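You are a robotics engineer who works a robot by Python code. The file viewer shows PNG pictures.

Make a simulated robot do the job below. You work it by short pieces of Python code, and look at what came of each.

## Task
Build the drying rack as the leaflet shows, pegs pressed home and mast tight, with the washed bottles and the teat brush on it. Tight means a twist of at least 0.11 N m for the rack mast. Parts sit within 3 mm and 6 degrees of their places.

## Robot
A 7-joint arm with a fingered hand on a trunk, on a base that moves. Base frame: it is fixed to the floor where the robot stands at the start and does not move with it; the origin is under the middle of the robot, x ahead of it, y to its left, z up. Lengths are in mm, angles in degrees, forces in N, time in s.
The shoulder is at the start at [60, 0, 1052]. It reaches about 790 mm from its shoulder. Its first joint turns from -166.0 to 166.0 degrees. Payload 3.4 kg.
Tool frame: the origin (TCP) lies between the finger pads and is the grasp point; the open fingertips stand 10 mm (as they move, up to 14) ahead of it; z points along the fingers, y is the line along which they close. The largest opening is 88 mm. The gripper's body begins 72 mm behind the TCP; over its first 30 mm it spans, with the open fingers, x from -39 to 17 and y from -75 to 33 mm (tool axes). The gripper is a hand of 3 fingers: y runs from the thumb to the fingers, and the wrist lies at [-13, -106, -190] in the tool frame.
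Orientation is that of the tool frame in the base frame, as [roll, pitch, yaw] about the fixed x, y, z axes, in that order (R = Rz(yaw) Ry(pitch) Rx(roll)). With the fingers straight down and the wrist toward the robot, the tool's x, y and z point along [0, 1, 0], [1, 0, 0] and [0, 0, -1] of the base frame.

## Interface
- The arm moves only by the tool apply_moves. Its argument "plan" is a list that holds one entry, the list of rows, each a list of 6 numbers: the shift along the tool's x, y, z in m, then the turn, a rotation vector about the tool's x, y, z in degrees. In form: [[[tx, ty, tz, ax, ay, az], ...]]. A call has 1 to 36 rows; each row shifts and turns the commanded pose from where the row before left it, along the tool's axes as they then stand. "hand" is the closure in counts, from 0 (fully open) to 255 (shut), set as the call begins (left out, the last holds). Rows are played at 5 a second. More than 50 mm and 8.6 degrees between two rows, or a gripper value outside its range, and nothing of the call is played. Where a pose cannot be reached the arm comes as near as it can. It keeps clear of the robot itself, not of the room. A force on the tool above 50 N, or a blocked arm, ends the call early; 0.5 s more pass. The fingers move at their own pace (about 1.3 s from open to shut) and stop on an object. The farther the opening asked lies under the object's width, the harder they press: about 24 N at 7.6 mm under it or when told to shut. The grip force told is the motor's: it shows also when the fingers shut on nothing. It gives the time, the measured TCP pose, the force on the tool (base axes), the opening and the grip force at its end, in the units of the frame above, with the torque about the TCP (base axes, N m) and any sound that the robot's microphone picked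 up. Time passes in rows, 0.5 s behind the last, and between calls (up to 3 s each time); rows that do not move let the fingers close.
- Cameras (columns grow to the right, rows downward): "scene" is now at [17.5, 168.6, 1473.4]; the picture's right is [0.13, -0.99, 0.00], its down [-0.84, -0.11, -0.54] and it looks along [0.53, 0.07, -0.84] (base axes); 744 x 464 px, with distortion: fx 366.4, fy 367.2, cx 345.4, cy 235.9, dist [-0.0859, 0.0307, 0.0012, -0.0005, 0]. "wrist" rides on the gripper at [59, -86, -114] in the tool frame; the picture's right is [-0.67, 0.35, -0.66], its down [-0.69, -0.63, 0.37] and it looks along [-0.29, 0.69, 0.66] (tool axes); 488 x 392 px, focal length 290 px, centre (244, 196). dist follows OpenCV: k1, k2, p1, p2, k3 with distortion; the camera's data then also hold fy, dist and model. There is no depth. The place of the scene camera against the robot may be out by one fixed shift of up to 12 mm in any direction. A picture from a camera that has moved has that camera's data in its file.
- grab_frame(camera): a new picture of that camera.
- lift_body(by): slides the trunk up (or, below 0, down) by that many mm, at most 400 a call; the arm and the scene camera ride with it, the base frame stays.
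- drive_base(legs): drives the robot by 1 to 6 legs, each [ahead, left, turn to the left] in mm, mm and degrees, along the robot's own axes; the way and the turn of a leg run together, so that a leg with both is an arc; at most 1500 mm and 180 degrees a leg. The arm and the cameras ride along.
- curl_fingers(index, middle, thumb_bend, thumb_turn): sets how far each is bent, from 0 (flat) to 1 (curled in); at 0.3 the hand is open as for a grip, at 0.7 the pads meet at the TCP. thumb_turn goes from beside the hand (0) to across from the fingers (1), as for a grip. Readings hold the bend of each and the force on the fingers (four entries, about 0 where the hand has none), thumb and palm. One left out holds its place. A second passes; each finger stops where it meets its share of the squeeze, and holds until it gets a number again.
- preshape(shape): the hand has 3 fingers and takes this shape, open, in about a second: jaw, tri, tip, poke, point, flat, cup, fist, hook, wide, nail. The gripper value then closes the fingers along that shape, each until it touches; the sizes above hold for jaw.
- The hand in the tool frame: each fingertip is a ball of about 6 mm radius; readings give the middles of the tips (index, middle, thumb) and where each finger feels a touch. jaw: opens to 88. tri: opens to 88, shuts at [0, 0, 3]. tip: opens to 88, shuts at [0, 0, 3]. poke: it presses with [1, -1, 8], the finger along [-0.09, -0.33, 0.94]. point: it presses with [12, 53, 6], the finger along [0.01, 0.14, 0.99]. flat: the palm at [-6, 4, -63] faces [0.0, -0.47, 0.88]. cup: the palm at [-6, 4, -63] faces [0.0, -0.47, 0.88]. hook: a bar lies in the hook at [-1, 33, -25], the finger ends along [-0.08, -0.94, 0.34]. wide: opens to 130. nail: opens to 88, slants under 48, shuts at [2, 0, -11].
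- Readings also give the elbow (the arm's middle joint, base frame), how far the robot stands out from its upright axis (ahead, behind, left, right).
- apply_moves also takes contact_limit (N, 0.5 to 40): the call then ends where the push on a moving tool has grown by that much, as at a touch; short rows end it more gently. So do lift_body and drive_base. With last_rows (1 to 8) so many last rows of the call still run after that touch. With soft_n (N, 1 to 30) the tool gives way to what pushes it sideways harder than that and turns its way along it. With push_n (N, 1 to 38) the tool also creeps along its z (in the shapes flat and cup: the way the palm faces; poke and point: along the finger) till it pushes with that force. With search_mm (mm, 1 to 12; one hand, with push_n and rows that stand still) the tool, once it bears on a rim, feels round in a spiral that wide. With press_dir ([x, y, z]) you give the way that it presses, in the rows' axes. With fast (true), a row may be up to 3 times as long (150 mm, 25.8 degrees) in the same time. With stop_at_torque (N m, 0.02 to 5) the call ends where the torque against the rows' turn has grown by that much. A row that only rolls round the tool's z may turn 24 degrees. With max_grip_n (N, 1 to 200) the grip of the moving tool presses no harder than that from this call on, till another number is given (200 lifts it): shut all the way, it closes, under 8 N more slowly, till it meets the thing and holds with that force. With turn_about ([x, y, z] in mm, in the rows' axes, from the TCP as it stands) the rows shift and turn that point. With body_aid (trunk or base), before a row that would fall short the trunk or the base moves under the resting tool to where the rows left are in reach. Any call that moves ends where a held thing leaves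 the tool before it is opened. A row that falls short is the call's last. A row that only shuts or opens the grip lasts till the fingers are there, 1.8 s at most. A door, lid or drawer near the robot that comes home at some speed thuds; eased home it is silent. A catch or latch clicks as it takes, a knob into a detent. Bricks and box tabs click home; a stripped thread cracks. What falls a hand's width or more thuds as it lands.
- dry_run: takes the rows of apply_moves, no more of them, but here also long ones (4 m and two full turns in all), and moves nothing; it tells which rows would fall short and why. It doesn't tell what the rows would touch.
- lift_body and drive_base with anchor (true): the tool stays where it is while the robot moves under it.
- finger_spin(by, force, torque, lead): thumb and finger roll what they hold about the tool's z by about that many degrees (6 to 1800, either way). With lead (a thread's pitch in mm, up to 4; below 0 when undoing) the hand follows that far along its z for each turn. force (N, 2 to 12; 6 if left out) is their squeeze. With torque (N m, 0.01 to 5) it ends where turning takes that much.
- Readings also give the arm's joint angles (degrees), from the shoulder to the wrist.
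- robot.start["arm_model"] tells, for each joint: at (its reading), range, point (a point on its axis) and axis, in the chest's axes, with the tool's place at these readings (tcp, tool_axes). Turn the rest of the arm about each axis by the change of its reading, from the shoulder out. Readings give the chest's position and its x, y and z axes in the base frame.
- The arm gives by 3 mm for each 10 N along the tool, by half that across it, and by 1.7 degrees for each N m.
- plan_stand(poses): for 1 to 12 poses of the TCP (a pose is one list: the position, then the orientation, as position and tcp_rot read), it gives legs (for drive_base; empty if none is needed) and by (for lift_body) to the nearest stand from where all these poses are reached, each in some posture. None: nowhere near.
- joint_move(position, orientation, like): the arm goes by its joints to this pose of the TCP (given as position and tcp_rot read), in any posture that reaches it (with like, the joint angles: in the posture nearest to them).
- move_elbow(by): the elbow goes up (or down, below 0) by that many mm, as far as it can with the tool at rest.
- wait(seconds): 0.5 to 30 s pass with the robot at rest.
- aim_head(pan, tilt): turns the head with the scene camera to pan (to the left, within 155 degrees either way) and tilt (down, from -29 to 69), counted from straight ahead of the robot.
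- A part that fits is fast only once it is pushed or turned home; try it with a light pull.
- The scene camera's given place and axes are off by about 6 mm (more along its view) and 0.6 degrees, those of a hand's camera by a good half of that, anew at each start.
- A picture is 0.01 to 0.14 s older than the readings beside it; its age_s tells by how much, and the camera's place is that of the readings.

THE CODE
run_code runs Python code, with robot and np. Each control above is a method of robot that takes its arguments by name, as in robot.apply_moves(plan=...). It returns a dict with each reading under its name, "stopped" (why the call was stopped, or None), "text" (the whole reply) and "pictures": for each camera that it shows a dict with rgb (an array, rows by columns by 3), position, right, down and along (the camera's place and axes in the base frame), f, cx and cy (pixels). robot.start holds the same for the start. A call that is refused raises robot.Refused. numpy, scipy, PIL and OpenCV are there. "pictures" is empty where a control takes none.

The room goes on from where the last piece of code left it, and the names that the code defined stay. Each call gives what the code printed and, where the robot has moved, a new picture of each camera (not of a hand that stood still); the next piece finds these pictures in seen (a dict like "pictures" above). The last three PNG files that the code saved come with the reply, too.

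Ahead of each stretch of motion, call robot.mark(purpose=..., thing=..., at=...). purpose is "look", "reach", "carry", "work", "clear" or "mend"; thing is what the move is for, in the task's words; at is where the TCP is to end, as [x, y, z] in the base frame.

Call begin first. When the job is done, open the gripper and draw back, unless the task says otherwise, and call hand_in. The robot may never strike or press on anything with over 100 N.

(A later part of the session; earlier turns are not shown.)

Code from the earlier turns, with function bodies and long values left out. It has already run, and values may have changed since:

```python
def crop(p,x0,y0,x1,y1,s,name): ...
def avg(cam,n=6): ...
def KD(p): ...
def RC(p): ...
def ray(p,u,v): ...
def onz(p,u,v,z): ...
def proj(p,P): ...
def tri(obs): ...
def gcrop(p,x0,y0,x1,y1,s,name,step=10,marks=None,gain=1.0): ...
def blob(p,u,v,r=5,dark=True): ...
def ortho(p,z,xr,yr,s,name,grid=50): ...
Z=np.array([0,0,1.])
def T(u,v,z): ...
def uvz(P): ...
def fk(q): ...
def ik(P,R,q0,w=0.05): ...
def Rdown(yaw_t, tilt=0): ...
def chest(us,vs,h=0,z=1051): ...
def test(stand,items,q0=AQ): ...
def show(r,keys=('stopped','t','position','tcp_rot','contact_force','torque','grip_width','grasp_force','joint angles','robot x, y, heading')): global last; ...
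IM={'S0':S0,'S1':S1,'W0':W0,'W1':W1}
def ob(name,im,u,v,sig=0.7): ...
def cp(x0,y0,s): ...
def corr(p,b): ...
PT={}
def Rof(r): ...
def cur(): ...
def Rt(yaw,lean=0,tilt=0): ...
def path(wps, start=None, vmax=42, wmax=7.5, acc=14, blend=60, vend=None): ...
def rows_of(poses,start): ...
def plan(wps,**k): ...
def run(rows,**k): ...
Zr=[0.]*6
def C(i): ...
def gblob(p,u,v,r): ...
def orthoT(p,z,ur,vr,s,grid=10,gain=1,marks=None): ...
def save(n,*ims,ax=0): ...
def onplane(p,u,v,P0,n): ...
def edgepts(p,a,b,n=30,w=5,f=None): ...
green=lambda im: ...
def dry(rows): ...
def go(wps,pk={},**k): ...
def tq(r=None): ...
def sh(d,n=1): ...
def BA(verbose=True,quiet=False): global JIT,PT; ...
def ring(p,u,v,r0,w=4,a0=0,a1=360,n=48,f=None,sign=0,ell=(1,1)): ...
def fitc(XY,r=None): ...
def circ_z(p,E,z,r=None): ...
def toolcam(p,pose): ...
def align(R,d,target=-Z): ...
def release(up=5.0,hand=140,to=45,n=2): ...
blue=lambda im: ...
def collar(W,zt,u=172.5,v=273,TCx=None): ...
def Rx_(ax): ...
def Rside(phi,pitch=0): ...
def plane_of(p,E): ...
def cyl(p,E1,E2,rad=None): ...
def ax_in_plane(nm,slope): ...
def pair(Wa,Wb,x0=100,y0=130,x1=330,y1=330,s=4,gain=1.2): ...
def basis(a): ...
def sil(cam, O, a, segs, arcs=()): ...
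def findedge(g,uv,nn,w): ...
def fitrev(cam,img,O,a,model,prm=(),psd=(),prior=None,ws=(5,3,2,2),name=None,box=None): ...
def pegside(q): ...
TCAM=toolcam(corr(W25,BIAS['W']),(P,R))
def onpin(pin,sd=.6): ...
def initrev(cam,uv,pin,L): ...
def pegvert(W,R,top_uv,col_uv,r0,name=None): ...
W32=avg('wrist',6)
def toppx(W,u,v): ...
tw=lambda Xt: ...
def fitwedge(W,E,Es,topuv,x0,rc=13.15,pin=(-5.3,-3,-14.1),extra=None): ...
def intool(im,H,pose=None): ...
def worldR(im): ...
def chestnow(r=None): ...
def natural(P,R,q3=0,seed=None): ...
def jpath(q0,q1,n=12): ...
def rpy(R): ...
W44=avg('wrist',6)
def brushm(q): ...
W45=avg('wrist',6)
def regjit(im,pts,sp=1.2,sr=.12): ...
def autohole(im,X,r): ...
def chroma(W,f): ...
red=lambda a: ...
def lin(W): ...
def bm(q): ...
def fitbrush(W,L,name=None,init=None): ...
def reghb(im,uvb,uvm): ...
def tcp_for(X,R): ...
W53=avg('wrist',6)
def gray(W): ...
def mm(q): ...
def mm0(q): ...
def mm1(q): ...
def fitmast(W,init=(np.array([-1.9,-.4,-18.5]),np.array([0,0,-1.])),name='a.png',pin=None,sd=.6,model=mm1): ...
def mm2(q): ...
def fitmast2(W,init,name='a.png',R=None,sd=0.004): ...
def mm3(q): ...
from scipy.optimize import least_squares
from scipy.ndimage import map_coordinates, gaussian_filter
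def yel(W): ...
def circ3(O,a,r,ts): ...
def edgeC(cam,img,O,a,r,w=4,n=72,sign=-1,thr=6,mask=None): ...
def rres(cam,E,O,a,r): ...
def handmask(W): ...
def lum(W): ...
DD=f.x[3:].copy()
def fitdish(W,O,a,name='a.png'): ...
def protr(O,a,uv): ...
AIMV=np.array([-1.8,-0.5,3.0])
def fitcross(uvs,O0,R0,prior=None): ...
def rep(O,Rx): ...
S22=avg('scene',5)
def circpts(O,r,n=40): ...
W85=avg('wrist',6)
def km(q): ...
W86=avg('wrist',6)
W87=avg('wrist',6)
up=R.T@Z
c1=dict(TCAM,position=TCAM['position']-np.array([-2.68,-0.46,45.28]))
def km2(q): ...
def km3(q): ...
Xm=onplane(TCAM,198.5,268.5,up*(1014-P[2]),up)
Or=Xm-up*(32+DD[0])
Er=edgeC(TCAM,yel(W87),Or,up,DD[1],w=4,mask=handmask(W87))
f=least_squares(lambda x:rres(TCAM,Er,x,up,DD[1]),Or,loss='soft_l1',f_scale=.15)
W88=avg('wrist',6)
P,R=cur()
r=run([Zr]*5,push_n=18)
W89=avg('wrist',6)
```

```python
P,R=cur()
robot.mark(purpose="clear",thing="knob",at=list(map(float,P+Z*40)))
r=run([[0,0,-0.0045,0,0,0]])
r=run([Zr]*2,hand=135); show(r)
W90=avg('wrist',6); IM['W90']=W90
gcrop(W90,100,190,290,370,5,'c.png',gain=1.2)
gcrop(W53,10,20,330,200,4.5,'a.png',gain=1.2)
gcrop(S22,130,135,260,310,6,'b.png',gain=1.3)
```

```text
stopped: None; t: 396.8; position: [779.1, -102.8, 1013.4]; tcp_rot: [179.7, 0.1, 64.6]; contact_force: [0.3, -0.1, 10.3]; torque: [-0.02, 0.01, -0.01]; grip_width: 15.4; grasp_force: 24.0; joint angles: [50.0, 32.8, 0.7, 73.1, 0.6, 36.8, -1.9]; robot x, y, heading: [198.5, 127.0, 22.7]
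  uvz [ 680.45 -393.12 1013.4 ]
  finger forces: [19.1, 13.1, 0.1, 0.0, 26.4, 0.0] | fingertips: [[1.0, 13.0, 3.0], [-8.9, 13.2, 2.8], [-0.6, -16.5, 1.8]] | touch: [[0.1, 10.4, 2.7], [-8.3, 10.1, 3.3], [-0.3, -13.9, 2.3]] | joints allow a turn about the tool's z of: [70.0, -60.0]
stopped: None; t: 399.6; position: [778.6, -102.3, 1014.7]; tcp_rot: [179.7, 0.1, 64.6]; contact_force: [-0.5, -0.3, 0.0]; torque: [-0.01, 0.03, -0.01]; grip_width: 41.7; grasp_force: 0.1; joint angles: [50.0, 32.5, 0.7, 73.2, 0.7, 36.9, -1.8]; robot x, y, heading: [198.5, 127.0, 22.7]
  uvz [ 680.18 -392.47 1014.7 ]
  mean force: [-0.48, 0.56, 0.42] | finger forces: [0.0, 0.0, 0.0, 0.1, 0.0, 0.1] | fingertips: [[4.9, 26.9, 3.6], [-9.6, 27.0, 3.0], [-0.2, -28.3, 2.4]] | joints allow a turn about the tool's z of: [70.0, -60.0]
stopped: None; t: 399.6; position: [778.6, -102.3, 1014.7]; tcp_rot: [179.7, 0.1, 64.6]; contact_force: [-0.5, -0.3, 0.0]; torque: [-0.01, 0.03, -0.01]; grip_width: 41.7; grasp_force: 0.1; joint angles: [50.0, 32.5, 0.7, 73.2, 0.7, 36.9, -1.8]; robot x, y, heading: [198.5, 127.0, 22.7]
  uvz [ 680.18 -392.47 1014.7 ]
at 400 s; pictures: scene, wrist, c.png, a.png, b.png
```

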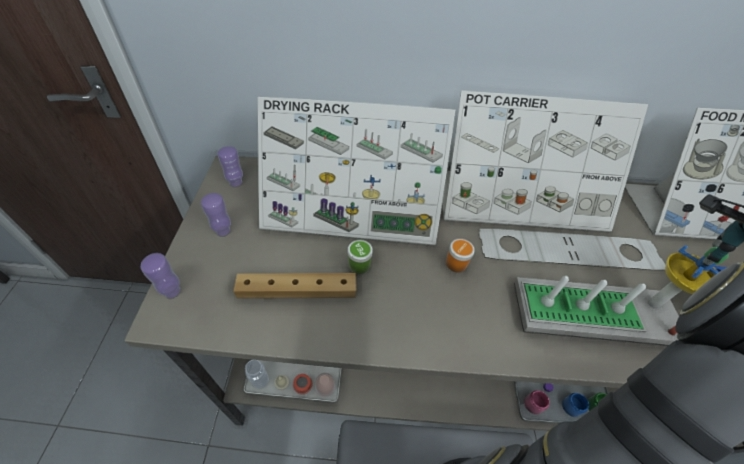

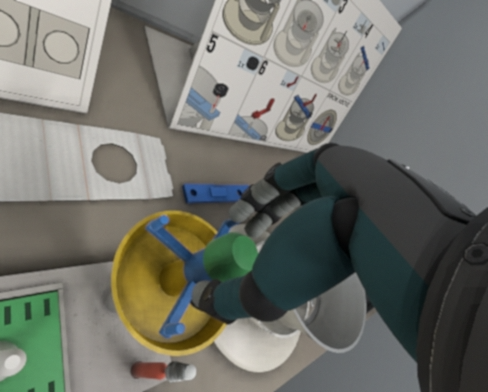

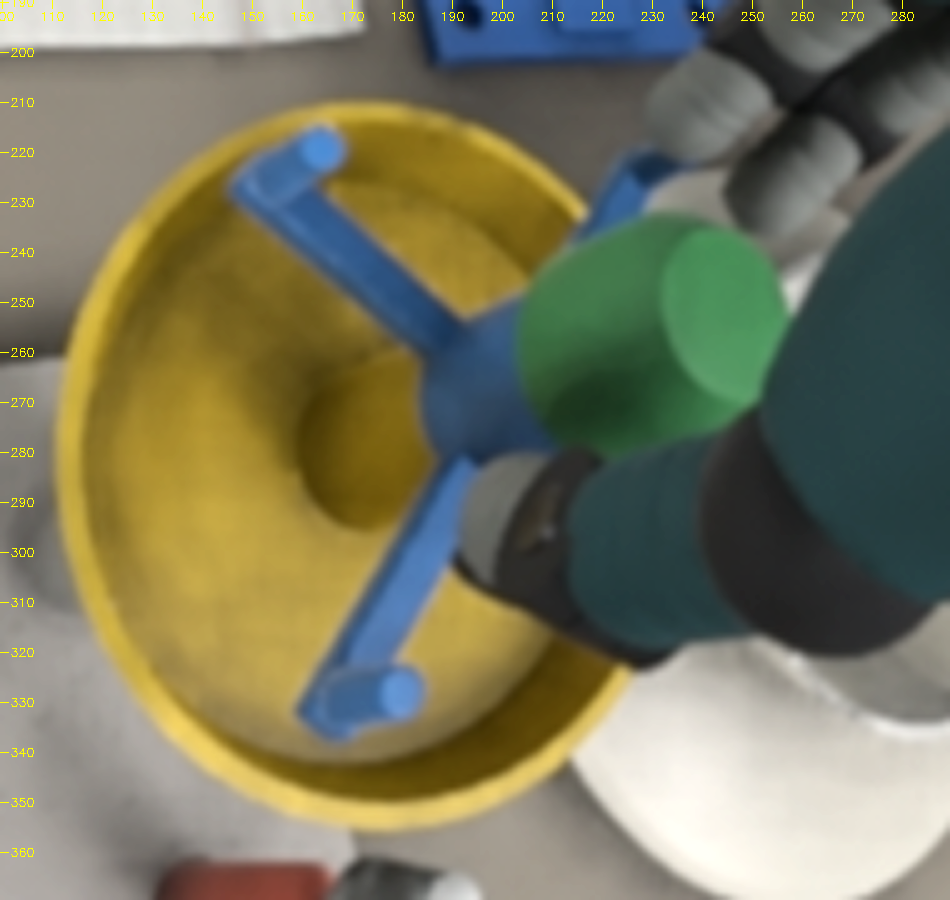

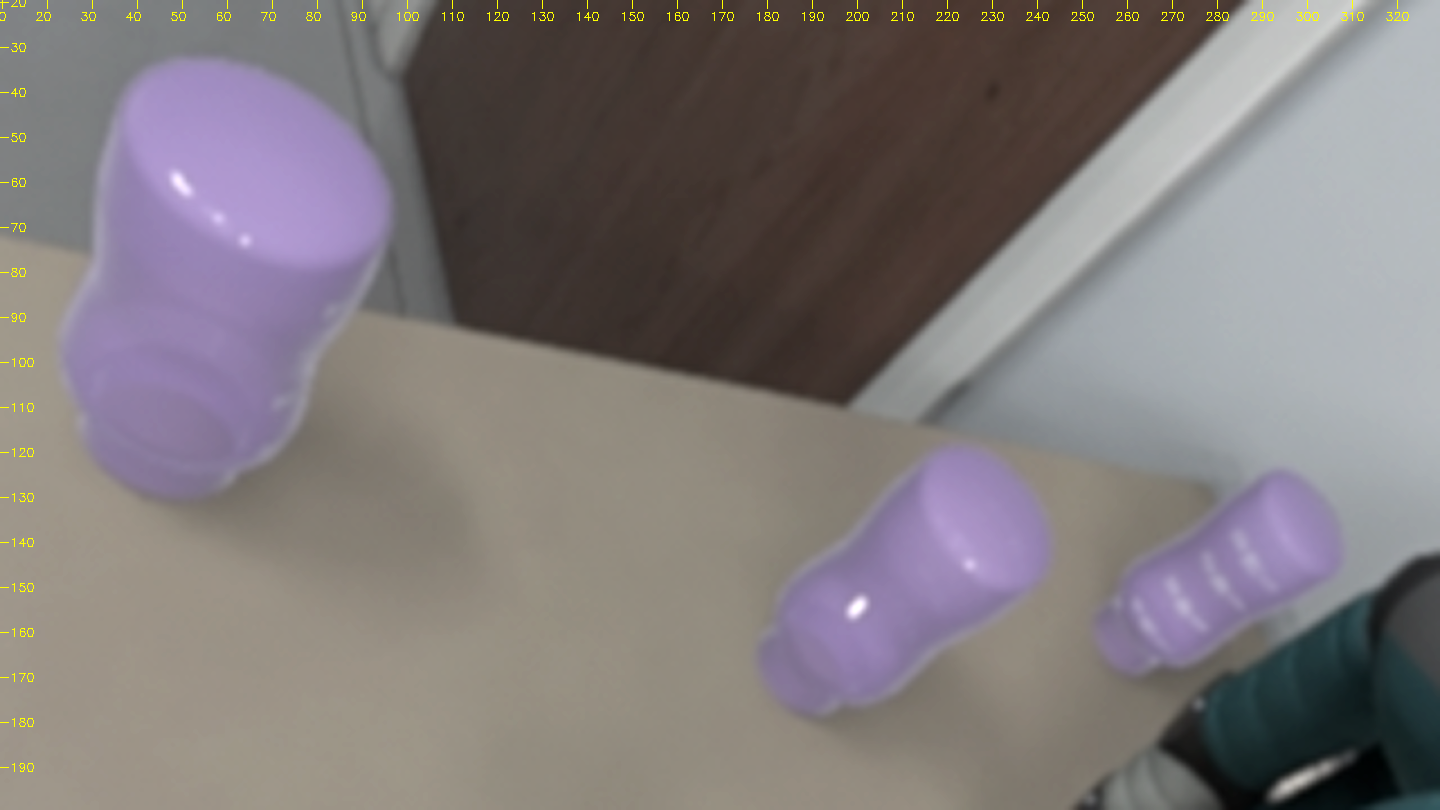

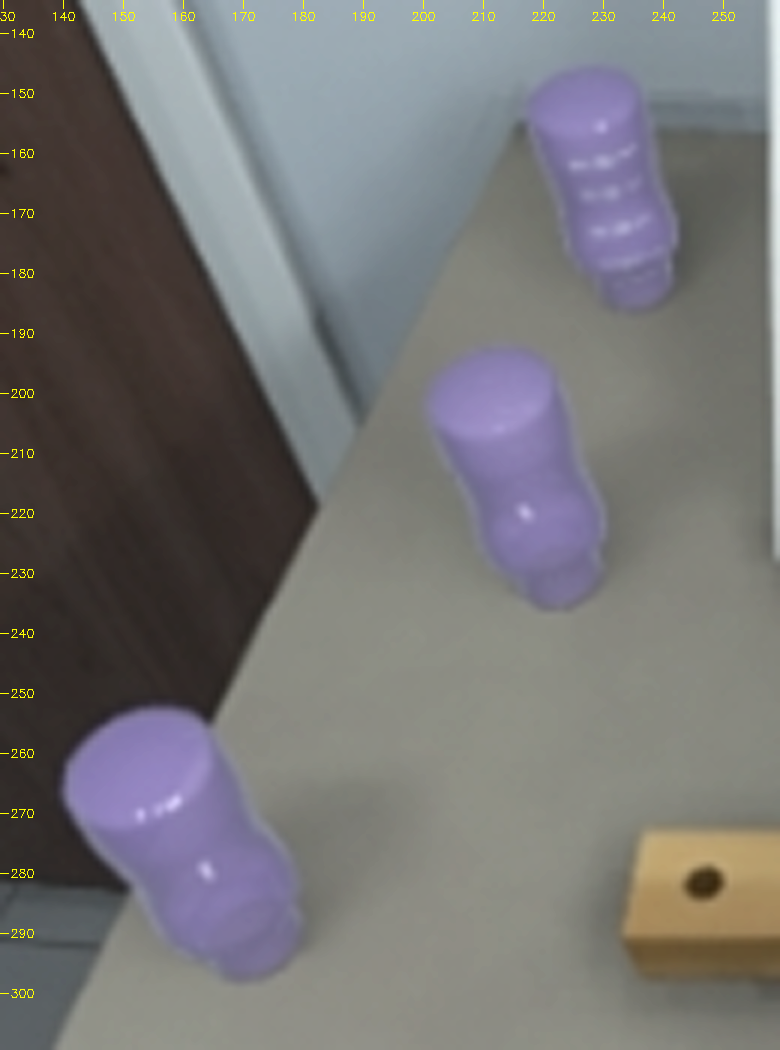

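```python
cS=C('S22'); cW=C('W53')
BT=[]
for a,b in [((66.5,55.5),(152.3,262.5)),((228.5,135),(211.5,200)),((298.5,136.5),(227.2,151.3))]:
    X=tri([(cW,*a),(cS,*b)]); print(uvz(X[0]),X[1]); BT.append(X[0])
print('corner',uvz(onz(cS,215.5,155,820.6)),uvz(onz(cW,279,127,820.6)),'left edge',uvz(onz(cS,150,285,820.6)),'back',uvz(onz(cS,256,157,820.6)))
def pur(W):
    g=W['rgb'].astype(float); return (g[...,0]+g[...,2])/2-g[...,1]
# profile by silhouette: for each height, radius at which chroma drops
def prof(cam,img,X,zs):
    out=[]
    for z in zs:
        O=np.r_[X[:2],z]; w=O-np.array(cam['position']); e=np.cross(w,Z); e/=np.linalg.norm(e)
        rr=[]
        for sg in (1,-1):
            s=np.arange(5,40,.1); p=proj(cam,O+sg*s[:,None]*e); v=map_coordinates(img,[p[:,1],p[:,0]],order=1)
            k=np.argmax(v<v[:30].mean()*.45); rr.append(s[k])
        out.append([z,rr[0],rr[1],np.mean(rr)])
    return np.array(out)
zs=np.arange(824,950,6.)
np.set_printoptions(linewidth=200)
A=[prof(cW,pur(W53),BT[2],zs),prof(cW,pur(W53),BT[1],zs),prof(cS,pur(S22),BT[2],zs),prof(cS,pur(S22),BT[1],zs)]
print(np.round(np.c_[A[0],A[1][:,1:],A[2][:,1:],A[3][:,1:]],1))
```

```text
[635.24 616.13 921.47] [1.1, 1.1]
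[827.05 565.61 907.11] [0.1, 0.1]
[996.98 579.7  914.18] [0.3, 0.3]
corner [1097.33  670.53  820.6 ] [1099.73  669.27  820.6 ] left edge [644.4  669.58 820.6 ] back [1097.1   547.07  820.6 ]
[[824.   19.2  18.7  18.9  24.4  23.5  23.9  17.9  21.2  19.5  22.1  22.4  22.2]
 [830.   22.5  22.1  22.3  24.5  23.7  24.1  20.1  22.7  21.4  22.6  23.   22.8]
 [836.   23.3  23.   23.1  24.3  23.5  23.9  21.5  24.1  22.8  22.8  23.1  22.9]
 [842.   24.   23.4  23.7  23.8  23.8  23.8  21.9  24.6  23.2  22.   22.6  22.3]
 [848.   24.4  23.9  24.1  22.7  22.6  22.6  21.3  24.1  22.7  21.4  22.   21.7]
 [854.   23.3  22.9  23.1  22.3  21.2  21.7  20.7  23.1  21.9  20.8  21.2  21. ]
 [860.   22.4  21.9  22.1  22.2  21.4  21.8  20.1  23.1  21.6  20.6  20.8  20.7]
 [866.   22.3  21.8  22.   22.7  22.   22.3  19.7  22.6  21.1  20.9  20.9  20.9]
 [872.   22.7  22.2  22.4  23.4  22.6  23.   19.6  22.2  20.9  21.6  21.5  21.5]
 [878.   22.4  22.1  22.2  24.4  23.6  24.   20.4  23.2  21.8  22.4  22.6  22.5]
 [884.   23.5  23.   23.2  24.7  24.   24.3  21.5  24.2  22.8  23.   22.8  22.9]
 [890.   24.1  24.3  24.2  25.2  24.1  24.6  21.3  23.9  22.6  23.   23.1  23. ]
 [896.   23.9  23.7  23.8  24.9  24.   24.4  21.5  24.1  22.8  23.3  23.4  23.3]
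 [902.   23.8  23.5  23.6  25.1  24.6  24.8  21.9  24.4  23.1  23.7  24.   23.8]
 [908.   23.7  23.5  23.6  25.   24.6  24.8  22.2  24.8  23.5  23.3  23.8  23.5]
 [914.   24.   23.9  23.9  23.2  22.8  23.   21.8  25.1  23.4  21.7  22.4  22. ]
 [920.   22.   22.   22.   18.8  18.5  18.6  20.   23.2  21.6  18.3  18.9  18.6]
 [926.   16.8  15.9  16.3  12.   11.9  11.9  16.6  19.3  17.9  13.2  13.7  13.4]
 [932.    7.6   9.7   8.6   5.    5.    5.   12.1  13.2  12.6   5.5   6.1   5.8]
 [938.    5.    5.    5.    5.    5.    5.    5.    5.    5.    5.    5.    5. ]
 [944.    5.    5.    5.    5.    5.    5.    5.    5.    5.    5.    5.    5. ]]
at 400 s; pictures: none, as the robot has not moved
```

```python
for a,b in [((45,119),(171,290.5)),((187.5,168.5),(222.5,230.3)),((259,161.5),(235,181.5))]:
    print(uvz(onz(cW,*a,820.6)),uvz(onz(cS,*b,820.6)))
names=['W32','W34','W44','W45','W53','W54','W57','W69','S22','S1','S0']
for n in names:
    if n not in IM: IM[n]=globals()[n]
    c=C(n); print(n,np.round(uvz(np.array(c['position']))),[np.round(proj(c,np.r_[X[:2],870])[0]) for X in BT])
gcrop(W32,120,0,300,100,7,'a.png',gain=1.2)
gcrop(W44,120,0,300,120,7,'b.png',gain=1.2)
```

```text
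[635.27 611.66 820.6 ] [635.8  617.38 820.6 ]
[811.49 555.07 820.6 ] [811.89 557.4  820.6 ]
[986.08 575.13 820.6 ] [987.05 577.74 820.6 ]
W32 [ 562.  377. 1071.] [array([-98., -56.]), array([172.,  34.]), array([248.,  33.])]
W34 [ 563.  376. 1029.] [array([-116., -134.]), array([189.,   3.]), array([265.,  11.])]
W44 [ 562.  525. 1052.] [array([-115.,   28.]), array([184.,  52.]), array([244.,  18.])]
W45 [ 561.  525. 1015.] [array([-107.,  -28.]), array([210.,  32.]), array([265.,   2.])]
W53 [ 553.  392. 1153.] [array([54., 89.]), array([213., 148.]), array([280., 148.])]
W54 [ 555.  388. 1117.] [array([60., 62.]), array([226., 133.]), array([293., 137.])]
W57 [ 554.  390. 1182.] [array([ 47., 104.]), array([201., 156.]), array([269., 154.])]
W69 [ 514.   72. 1022.] [array([ 44., -21.]), array([183.,  -2.]), array([252.,  -2.])]
S22 [ 265.  210. 1484.] [array([163., 278.]), array([216., 211.]), array([231., 165.])]
S1 [ 264.  210. 1483.] [array([162., 277.]), array([215., 211.]), array([231., 164.])]
S0 [  89.  150. 1471.] [array([ 58., 228.]), array([ 94., 158.]), array([ 96., 114.])]
at 400 s; pictures: a.png, b.png
```

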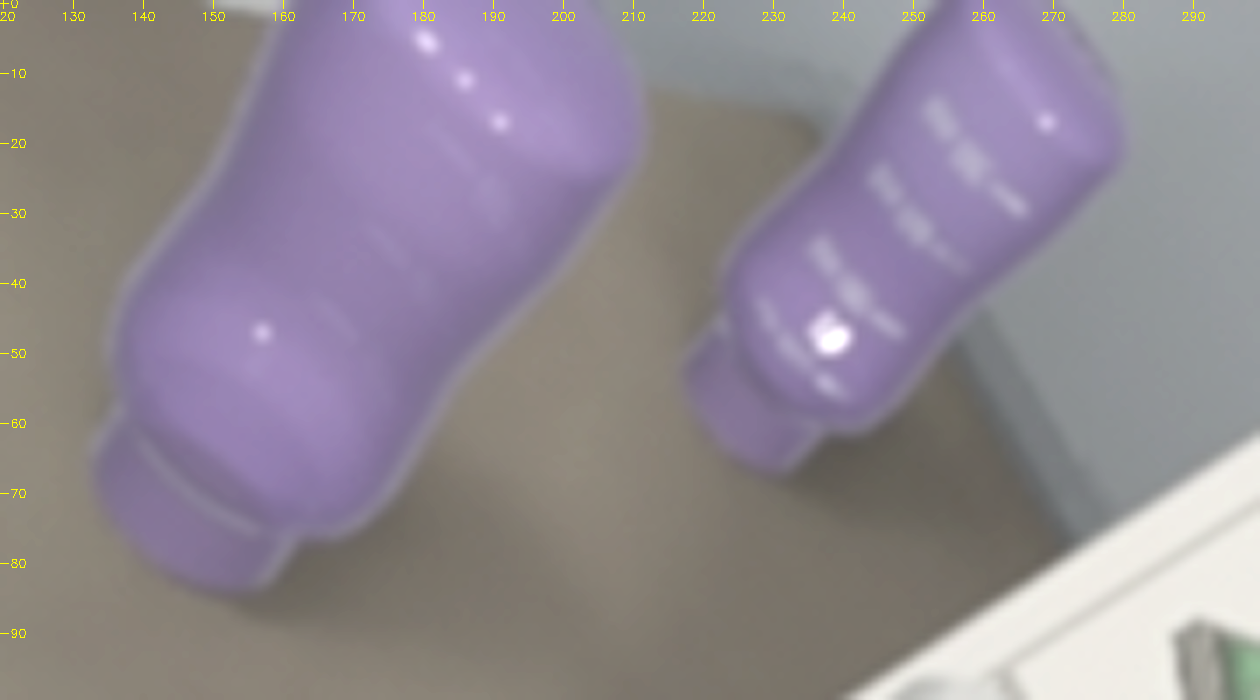

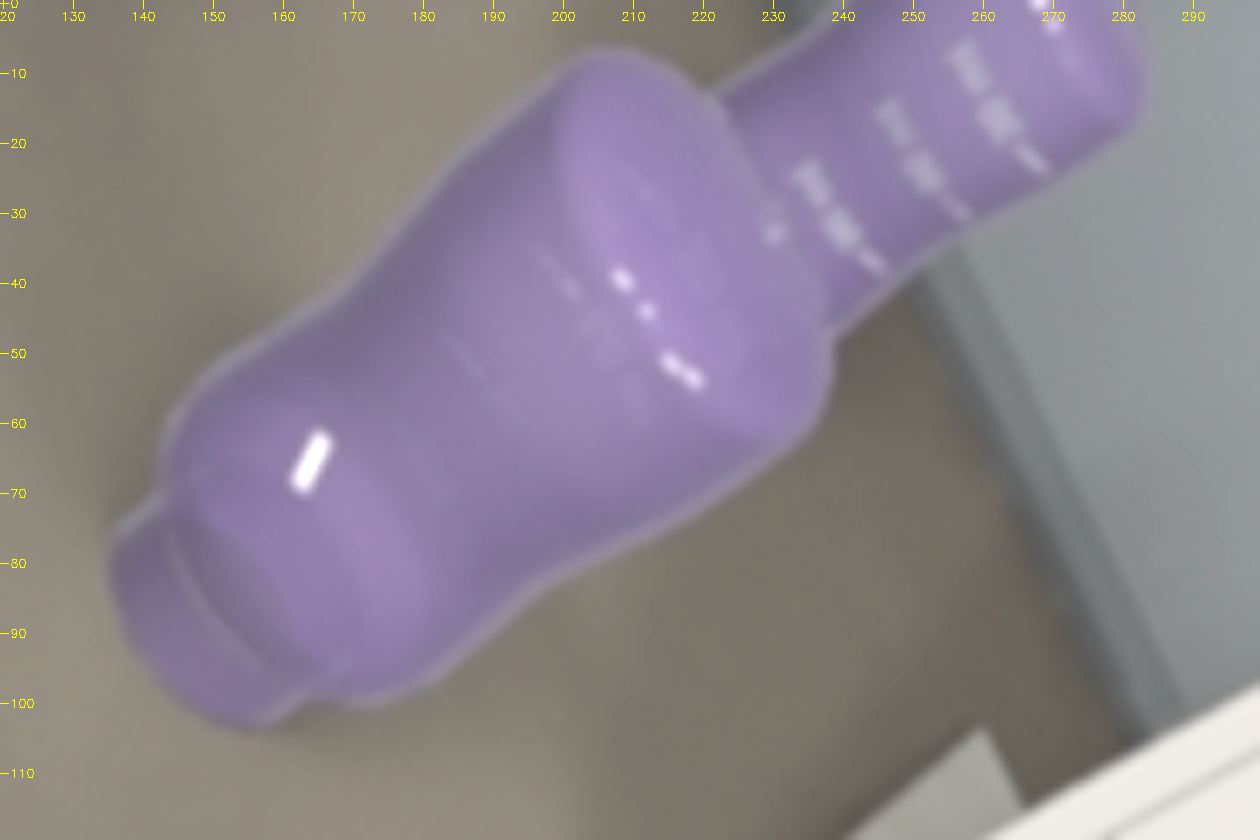

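```python
BB=[T(635.5,614.5,820.6),T(811.7,556,820.6),T(986.5,576.5,820.6)]
for B,(a,b) in zip(BB,[((66.5,55.5),(152.3,262.5)),((228.5,135),(211.5,200)),((298.5,136.5),(227.2,151.3))]):
    zs_=np.arange(60,140,.2); out=[]
    for c,q in ((cW,a),(cS,b)):
        p=proj(c,B+zs_[:,None]*Z); k=np.linalg.norm(p-q,axis=1).argmin(); out.append((round(zs_[k],1),np.round(p[k]-q,1)))
    print(out)
zs=np.arange(822,930,4.)
c44=C('W44'); c45=C('W45')
A=[prof(c44,pur(W44),BB[1],zs),prof(c45,pur(W45),BB[1],zs),prof(C('W32'),pur(W32),BB[2],zs)]
print(np.round(np.c_[A[0],A[1][:,1:],A[2][:,1:]],1))
print(uvz(PT['lfLT']), [ (k,np.round(uvz(PT[k]),1)) for k in ('h1','h2','h3')])
print('leaflet BL',uvz(onz(cS,258.5,228,820.6)),uvz(onz(cW,211,220,820.6)))
```

```text
[(np.float64(101.0), array([1.3, 0.5])), (np.float64(103.6), array([ 0.6, -0.4]))]
[(np.float64(100.2), array([-0.1, -0.1])), (np.float64(102.2), array([ 0., -0.]))]
[(np.float64(98.8), array([-0.5, -0.7])), (np.float64(101.2), array([-0.6,  0.2]))]
[[822.   16.6  16.9  16.7  17.4  16.4  16.9  18.1  15.1  16.6]
 [826.   16.9  17.3  17.1  17.7  16.8  17.2  18.6  15.5  17. ]
 [830.   19.   19.6  19.3  18.1  17.2  17.6  18.2  14.9  16.5]
 [834.   20.8  21.2  21.   20.7  19.3  20.   20.2  17.3  18.7]
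 [838.   22.1  22.4  22.2  22.5  21.1  21.8  23.4  20.8  22.1]
 [842.   22.9  23.1  23.   23.5  22.1  22.8  24.9  21.6  23.2]
 [846.   23.1  23.6  23.3  24.   23.3  23.6  26.4  21.6  24. ]
 [850.   23.1  24.2  23.6  23.8  23.4  23.6  26.3  21.4  23.8]
 [854.   22.5  23.7  23.1  23.6  22.4  23.   24.8  21.6  23.2]
 [858.   22.3  22.7  22.5  23.3  21.9  22.6  24.8  22.3  23.5]
 [862.   22.2  22.4  22.3  22.9  21.6  22.2  23.9  21.5  22.7]
 [866.   21.8  22.1  21.9  22.6  21.5  22.   22.9  20.3  21.6]
 [870.   21.3  21.5  21.4  22.2  21.   21.6  22.5  19.9  21.2]
 [874.   21.   21.2  21.1  22.   20.5  21.2  22.5  19.8  21.1]
 [878.   21.2  21.6  21.4  22.   20.9  21.4  23.5  21.   22.2]
 [882.   21.6  22.   21.8  22.5  21.4  21.9  23.4  21.2  22.3]
 [886.   22.1  22.5  22.3  22.9  21.7  22.3  23.2  20.8  22. ]
 [890.   22.3  22.7  22.5  23.3  21.7  22.5  23.5  21.   22.2]
 [894.   22.8  23.3  23.   23.6  22.3  22.9  24.5  22.2  23.3]
 [898.   23.3  23.8  23.5  24.   22.3  23.1  25.1  23.2  24.1]
 [902.   23.4  24.   23.7  24.2  19.9  22.   24.8  22.5  23.6]
 [906.   23.3  23.8  23.5  24.1  17.5  20.8  24.5  22.2  23.3]
 [910.   23.2  23.5  23.3  23.9  15.1  19.5  24.2  22.2  23.2]
 [914.   22.8  23.4  23.1  24.   12.7  18.3  24.6  20.4  22.5]
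 [918.   23.3  23.9  23.6  24.   10.2  17.1  24.5  16.6  20.5]
 [922.   22.7  23.5  23.1  23.3   7.8  15.5  23.6  12.8  18.2]
 [926.   20.5  21.3  20.9  20.3   5.4  12.8  20.3   9.   14.6]]
[ 974.38  463.03 1084.46] [('h1', array([ 662.2, -162.9,  844.8])), ('h2', array([ 659.9, -234.7,  844.9])), ('h3', array([ 658. , -306.6,  844.9]))]
leaflet BL [827.02 471.58 820.6 ] [828.91 470.58 820.6 ]
at 400 s; pictures: none, as the robot has not moved
```

```python
P,R=cur()
Rb=Rt(56,0); Pb=BB[0]+Z*86-Rb@AIMV
print(natural(Pb,Rb), natural(T(658,-306.6,1040),Rt(0)), natural(T(658,-306.6,937),Rt(0)))
wps=[(P+Z*52,R),(T(750,-130,1065),Rt(-18,0)),(T(755,170,1050),Rt(14,0)),(T(680,500,995),Rt(46,0)),(Pb+Z*48,Rb)]
pk=dict(blend=60)
rows=plan(wps,**pk); print(len(rows),dry(rows))
robot.mark(purpose="reach",thing="washed bottle",at=list(map(float,Pb)))
r=run(rows[:3]) if False else None
r=go(wps,pk,hand=95); show(r)
W91=avg('wrist',6); IM['W91']=W91; S23=avg('scene',5); IM['S23']=S23
c=C('W91')
gcrop(W91,90,190,280,350,6,'a.png',gain=1.1,marks=[tuple(proj(c,BB[0]+Z*z)[0]) for z in (0,101.5)])
gcrop(S23,630,220,744,345,8,'b.png',gain=1.2)
```

```text
(array([-58.19,  66.09,   0.  ,  35.47,  -2.17,  41.49,   3.5 ]), np.float64(1.929500903793912e-11)) (array([ 54.19,  23.93,   0.  ,  81.16,  35.68,  56.67, -69.26]), np.float64(4.798979288374078e-12)) (array([ 54.19,  30.84,   0.  ,  90.57,  44.44,  44.1 , -82.89]), np.float64(4.169283849532756e-13))
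29 True
stopped: None; t: 406.8; position: [350.0, 809.2, 954.0]; tcp_rot: [180.0, -0.2, 168.7]; contact_force: [0.0, 0.0, 0.1]; torque: [0.03, -0.01, 0.0]; grip_width: 53.6; grasp_force: 0.0; joint angles: [-48.8, 66.2, 32.8, 31.3, -36.8, 50.3, 12.0]; robot x, y, heading: [198.5, 127.0, 22.7]
  uvz [633.03 613.66 954.  ]
  finger forces: [0.1, 0.0, 0.1, 0.0, 0.0, 0.0] | fingertips: [[5.4, 33.9, 2.4], [-9.7, 33.8, 2.9], [-0.5, -34.3, 1.6]] | joints allow a turn about the tool's z of: [20.0, -10.0]
stopped: None; t: 406.8; position: [350.0, 809.2, 954.0]; tcp_rot: [180.0, -0.2, 168.7]; contact_force: [0.0, 0.0, 0.1]; torque: [0.03, -0.01, 0.0]; grip_width: 53.6; grasp_force: 0.0; joint angles: [-48.8, 66.2, 32.8, 31.3, -36.8, 50.3, 12.0]; robot x, y, heading: [198.5, 127.0, 22.7]
  uvz [633.03 613.66 954.  ]
at 407 s; pictures: scene, wrist, a.png, b.png
```

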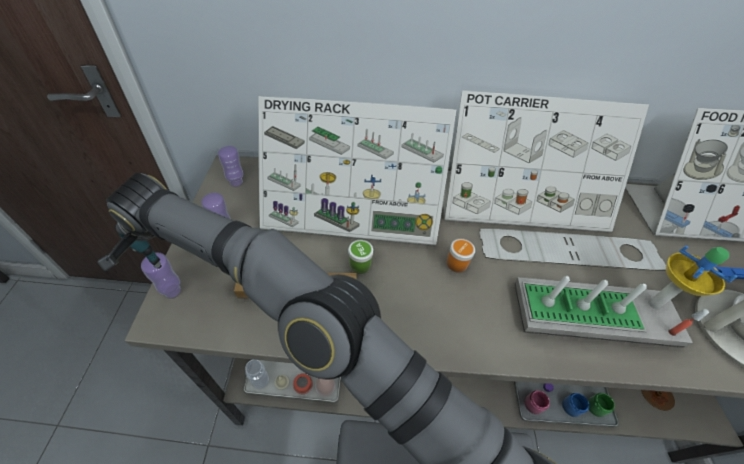

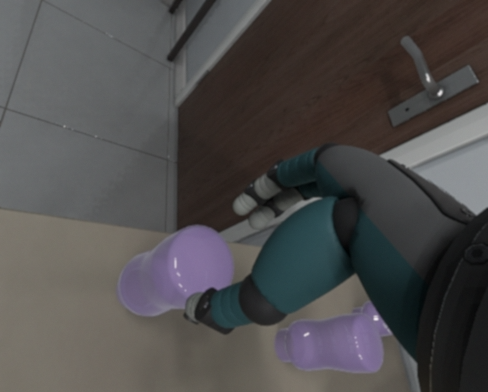

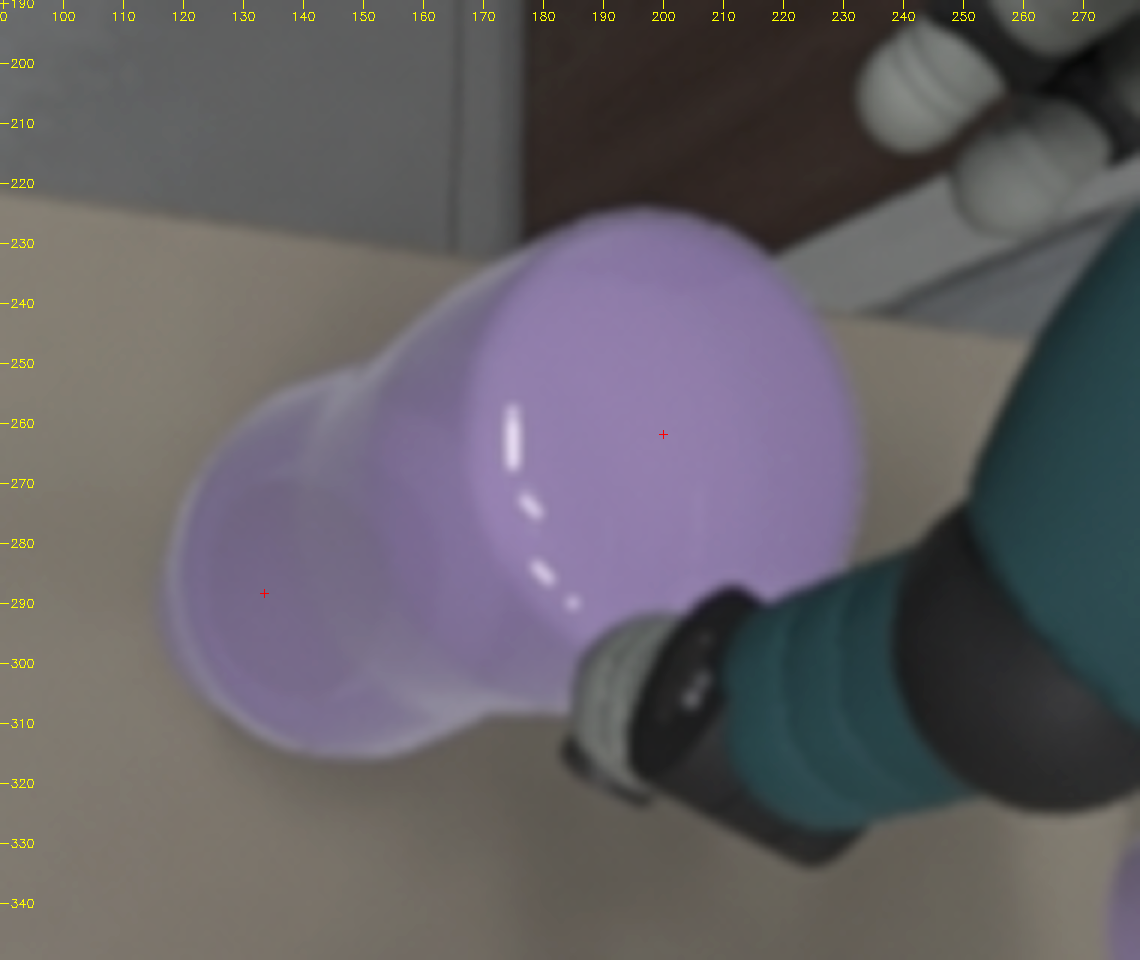

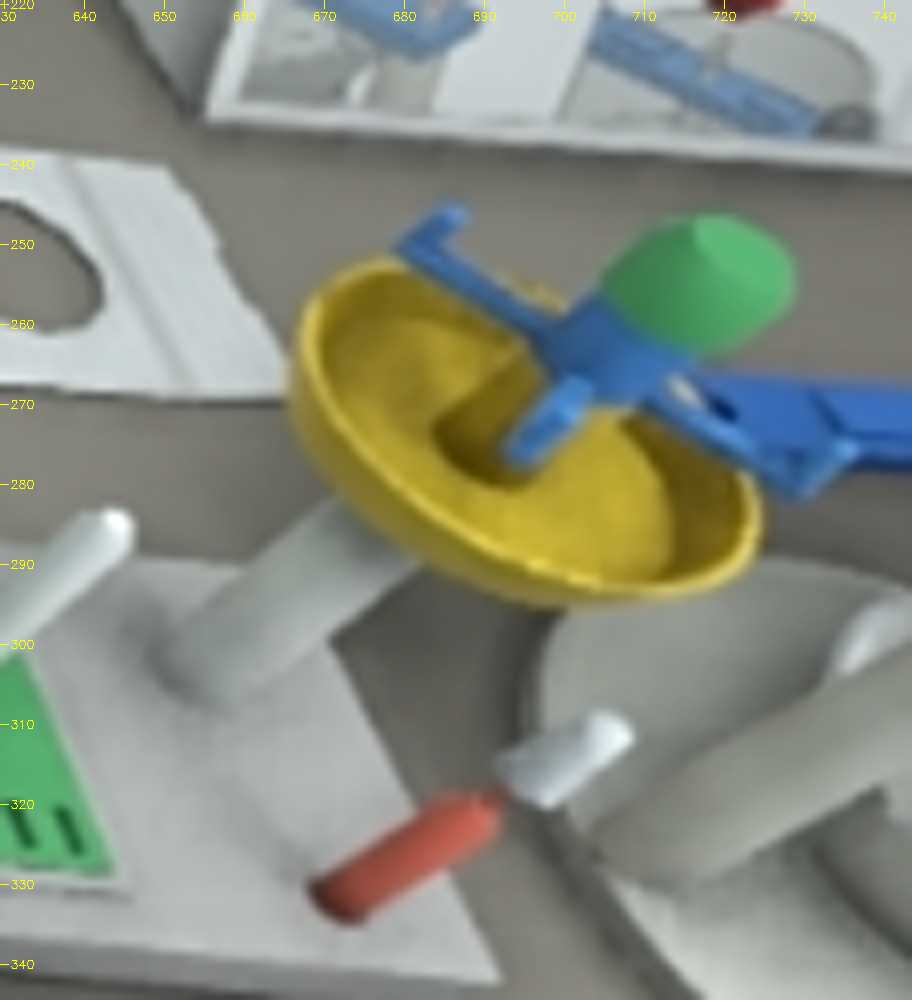

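```python
PH=np.array([0,13,14,17,21,27,33,41,50,55,62,72,81,97,100,101.5]); PR=np.array([17,17,18.5,21.8,23.1,23.8,23.2,22.3,21.4,21.2,21.9,22.9,23.7,23.7,23.1,21.5])
HS=np.r_[np.arange(0,101,1.),101.5]; RS=np.interp(HS,PH,PR)
def bres(cam,E,O,a,dr=0):   # O = centre of the neck's end, a = up
    Cc=np.array(cam['position']); D=np.array([ray(cam,u,v) for u,v in E]); 
    t=((O-Cc)@a+HS[None,:])/(D@a)[:,None]
    X=Cc+t[...,None]*D[:,None,:]-(O+HS[:,None]*a)[None]
    return (np.linalg.norm(X,axis=2)-RS[None]-dr).min(1)
import cv2
def boutline(cam,O,a,shape,n=70):
    m=np.zeros((shape[0]*4,shape[1]*4),np.uint8)
    for h,r_ in zip(HS,RS):
        p=proj(cam,circ3(O+a*h,a,r_,np.linspace(0,6.283,90,endpoint=False))); cv2.fillPoly(m,[np.round((p+.5)*4-.5).astype(np.int32)],1)
    cs=cv2.findContours(m,cv2.RETR_EXTERNAL,cv2.CHAIN_APPROX_NONE)[0][0][:,0,:].astype(float); cs=(cs+.5)/4-.5
    k=np.linspace(0,len(cs),n,endpoint=False).astype(int); p=cs[k]; tg=cs[(k+8)%len(cs)]-cs[k-8]; nr=np.c_[tg[:,1],-tg[:,0]]; nr/=np.linalg.norm(nr,axis=1)[:,None]
    if ((p-p.mean(0))*nr).sum()<0: nr=-nr
    return p,nr
def fitbot(cam,W,O,a,prior=None,ws=(6,3,2.5),name='a.png',skip=None,dr=0):
    g=W['rgb'].astype(float); bl=g[...,2]-g[...,1]; e1,e2=basis(a); x=np.zeros(5)
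    hand=((g[...,1]>g[...,0]+8)&(g[...,2]>g[...,0]+8)&(g[...,1]<130)&(g[...,2]>g[...,1]-12))
    def pose(x):
        aa=a+e1*x[3]+e2*x[4]; return O+x[:3],aa/np.linalg.norm(aa)
    for w in ws:
        o,aa=pose(x); p,nr=boutline(cam,o,aa,g.shape); s=np.arange(-w-2,w+2.01,.25); E=[]
        for q,n_ in zip(p,nr):
            if skip is not None and skip(q): continue
            pts=q+s[:,None]*n_
            if pts.min()<1 or pts[:,0].max()>g.shape[1]-2 or pts[:,1].max()>g.shape[0]-2: continue
            if map_coordinates(hand.astype(float),[pts[:,1],pts[:,0]],order=1).max()>.3: continue
            v=map_coordinates(g[...,2],[pts[:,1],pts[:,0]],order=3); b=map_coordinates(bl,[pts[:,1],pts[:,0]],order=1)
            if b[:4].mean()<12: continue
            gr=-np.gradient(v,.25); gb=-np.gradient(gaussian_filter(b,2),.25)
            if gr[8:-8].max()>5: gg=gr
            else: continue
            k=8+gg[8:-8].argmax(); kk=slice(k-4,k+5); wv=np.clip(gg[kk]-gg[k]*.5,0,None); E.append(q+n_*(s[kk]*wv).sum()/wv.sum())
        E=np.array(E)
        def res(x):
            o,aa=pose(x); r_=bres(cam,E,o,aa,dr)/.3
            return np.r_[r_,prior(o,aa)] if prior else r_
        f=least_squares(res,x,loss='soft_l1',x_scale=[1,1,1,.01,.01]); x=f.x
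    o,aa=pose(x)
    if name:
        p,_=boutline(cam,o,aa,g.shape); lo=np.maximum(p.min(0)-15,0).astype(int); hi=np.minimum(p.max(0)+15,[g.shape[1],g.shape[0]]).astype(int)
        gcrop(W,lo[0],lo[1],hi[0],hi[1],6,name,gain=1.1,marks=[tuple(q) for q in E])
    return o,aa,np.median(abs(bres(cam,E,o,aa,dr))),len(E),np.median(bres(cam,E,o,aa,dr))
P,R=cur(); up=R.T@Z
O0=R.T@(BB[0]-P)
for dr in (0,.3,.6):
    o=fitbot(TCAM,W91,O0,up,prior=lambda o,a:np.r_[(a-up)/.002,((o-O0)@up)/.5],dr=dr); print(dr,o,uvz(P+R@o[0]))
o2=fitbot(TCAM,W91,O0,up,dr=.3,name=None); print('free',o2,uvz(P+R@o2[0]))
```

```text
Traceback (most recent call last):
  File "code164", line 48, in <module>
    o=fitbot(TCAM,W91,O0,up,prior=lambda o,a:np.r_[(a-up)/.002,((o-O0)@up)/.5],dr=dr); print(dr,o,uvz(P+R@o[0]))
  File "code164", line 39, in fitbot
    f=least_squares(res,x,loss='soft_l1',x_scale=[1,1,1,.01,.01]); x=f.x
  File "code164", line 37, in res
    o,aa=pose(x); r_=bres(cam,E,o,aa,dr)/.3
                     ~~~~^^^^^^^^^^^^^^^
  File "code164", line 5, in bres
    t=((O-Cc)@a+HS[None,:])/(D@a)[:,None]
      ~~~~~~~~~~~~~~~~~~~~~^~~~~~~~~~~~~~
ValueError: operands could not be broadcast together with shapes (1,102) (63,1,2)
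at 407 s; pictures: none, as the robot has not moved
```

```python
print(ray(TCAM,100,100))
def bres(cam,E,O,a,dr=0):
    Cc=np.array(cam['position']); key=(id(E),id(cam))
    if bres.k!=key or bres.E is not E: bres.D=np.array([ray(cam,u,v)[1] for u,v in E]); bres.k=key; bres.E=E
    D=bres.D
    t=((O-Cc)@a+HS[None,:])/(D@a)[:,None]
    X=Cc+t[...,None]*D[:,None,:]-(O+HS[:,None]*a)[None]
    return (np.linalg.norm(X,axis=2)-RS[None]-dr).min(1)
bres.k=None; bres.E=None
for dr in (0,.3,.6):
    o=fitbot(TCAM,W91,O0,up,prior=lambda o,a:np.r_[(a-up)/.002,((o-O0)@up)/.5],dr=dr); print(dr,o,uvz(P+R@o[0]))
o2=fitbot(TCAM,W91,O0,up,dr=.3,name=None); print('free',o2,uvz(P+R@o2[0]))
```

```text
(array([  58.69,  -89.16, -116.79]), array([0.23, 0.63, 0.74]))
0 (array([ -3.32,  -0.23, 127.14]), array([ 0.02, -0.02, -1.  ]), np.float64(0.12413154383171943), 58, np.float64(0.07866585223385769)) [635.28 611.88 826.85]
0.3 (array([ -3.84,   0.54, 129.15]), array([ 0.02, -0.01, -1.  ]), np.float64(0.13881905280730394), 59, np.float64(0.04451612604742722)) [636.15 612.22 824.84]
0.6 (array([ -4.45,   1.37, 131.5 ]), array([ 0.01, -0.  , -1.  ]), np.float64(0.12109449243328496), 59, np.float64(0.06110794750107973)) [637.1  612.59 822.49]
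free (array([ -3.85,   0.63, 127.66]), array([ 0.02, -0.03, -1.  ]), np.float64(0.11214039276781734), 58, np.float64(0.008803854588497029)) [636.21 612.29 826.33]
at 407 s; pictures: a.png
```

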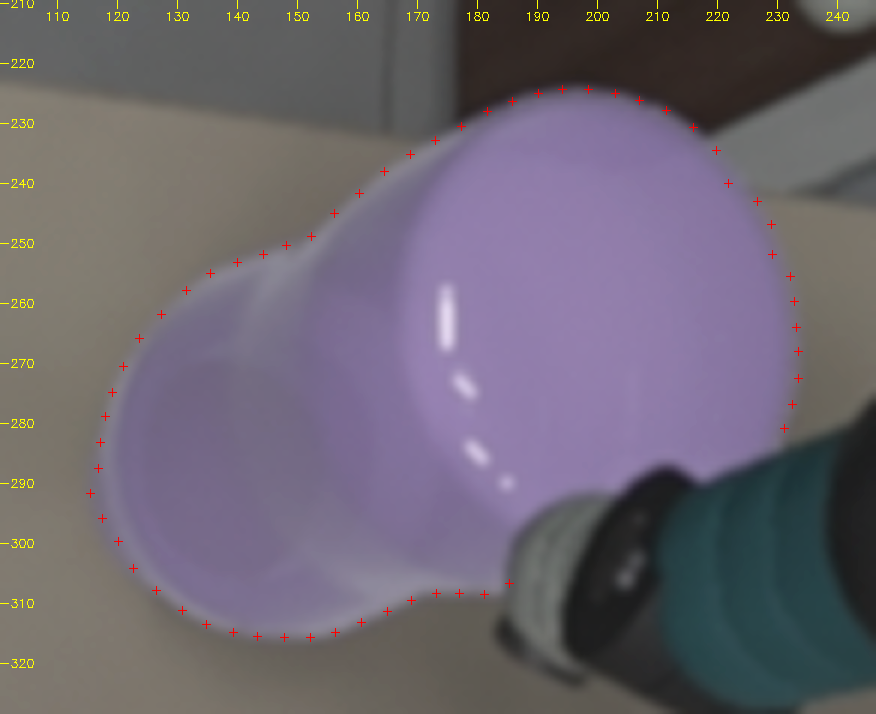

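```python
RS=RS+0.8
o=fitbot(TCAM,W91,O0,up,prior=lambda o,a:np.r_[(a-up)/.002,((o-O0)@up)/.5],name=None); print(o)
AIMB=np.array([-1.8,-0.7,3.0])
d=(o[0]+o[1]*87)-AIMB; print(d)
dv=up*(d@up); dl=d-dv
rows=[list((dl*.6+dv*.12)/1000)+[0,0,0],list((dl*.4+dv*.2)/1000)+[0,0,0],list(dv*.26/1000)+[0,0,0],list(dv*.24/1000)+[0,0,0],list(dv*.13/1000)+[0,0,0],list(dv*.05/1000)+[0,0,0]]
print(dry(rows))
r=run(rows,hand=52); show(r)
W92=avg('wrist',6); IM['W92']=W92
P,R=cur(); up=R.T@Z; O0=AIMB-up*87
o=fitbot(TCAM,W92,O0,up,prior=lambda o,a:np.r_[(a-up)/.003,((o-O0)@up)/1.5]); print(o,'at grip',o[0]+o[1]*87)
```

```text
(array([ -4.89,   1.99, 132.42]), array([ 0.01, -0.01, -1.  ]), np.float64(0.09759131494195472), 58, np.float64(0.04680227535800441))
[-2.07  2.25 42.43]
True
stopped: None; t: 408.4; position: [353.1, 811.7, 911.2]; tcp_rot: [-180.0, -0.2, 168.6]; contact_force: [0.1, -0.2, 0.9]; torque: [0.03, -0.01, 0.0]; grip_width: 68.9; grasp_force: 0.1; joint angles: [-48.1, 68.7, 31.3, 34.7, -37.2, 44.7, 13.5]; robot x, y, heading: [198.5, 127.0, 22.7]
  uvz [636.85 614.79 911.2 ]
  finger forces: [0.0, 0.0, 0.1, 0.0, 0.0, 0.0] | fingertips: [[4.9, 39.3, 3.1], [-10.1, 40.7, 3.2], [-0.3, -41.7, 2.1]] | joints allow a turn about the tool's z of: [20.0, -20.0]
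stopped: None; t: 408.4; position: [353.1, 811.7, 911.2]; tcp_rot: [-180.0, -0.2, 168.6]; contact_force: [0.1, -0.2, 0.9]; torque: [0.03, -0.01, 0.0]; grip_width: 68.9; grasp_force: 0.1; joint angles: [-48.1, 68.7, 31.3, 34.7, -37.2, 44.7, 13.5]; robot x, y, heading: [198.5, 127.0, 22.7]
  uvz [636.85 614.79 911.2 ]
(array([-2.13, -0.47, 90.47]), array([ 0.01, -0.  , -1.  ]), np.float64(0.12719123824575185), 48, np.float64(0.02743439170659201)) at grip [-1.41 -0.58  3.47]
at 408 s; pictures: scene, wrist, a.png
```

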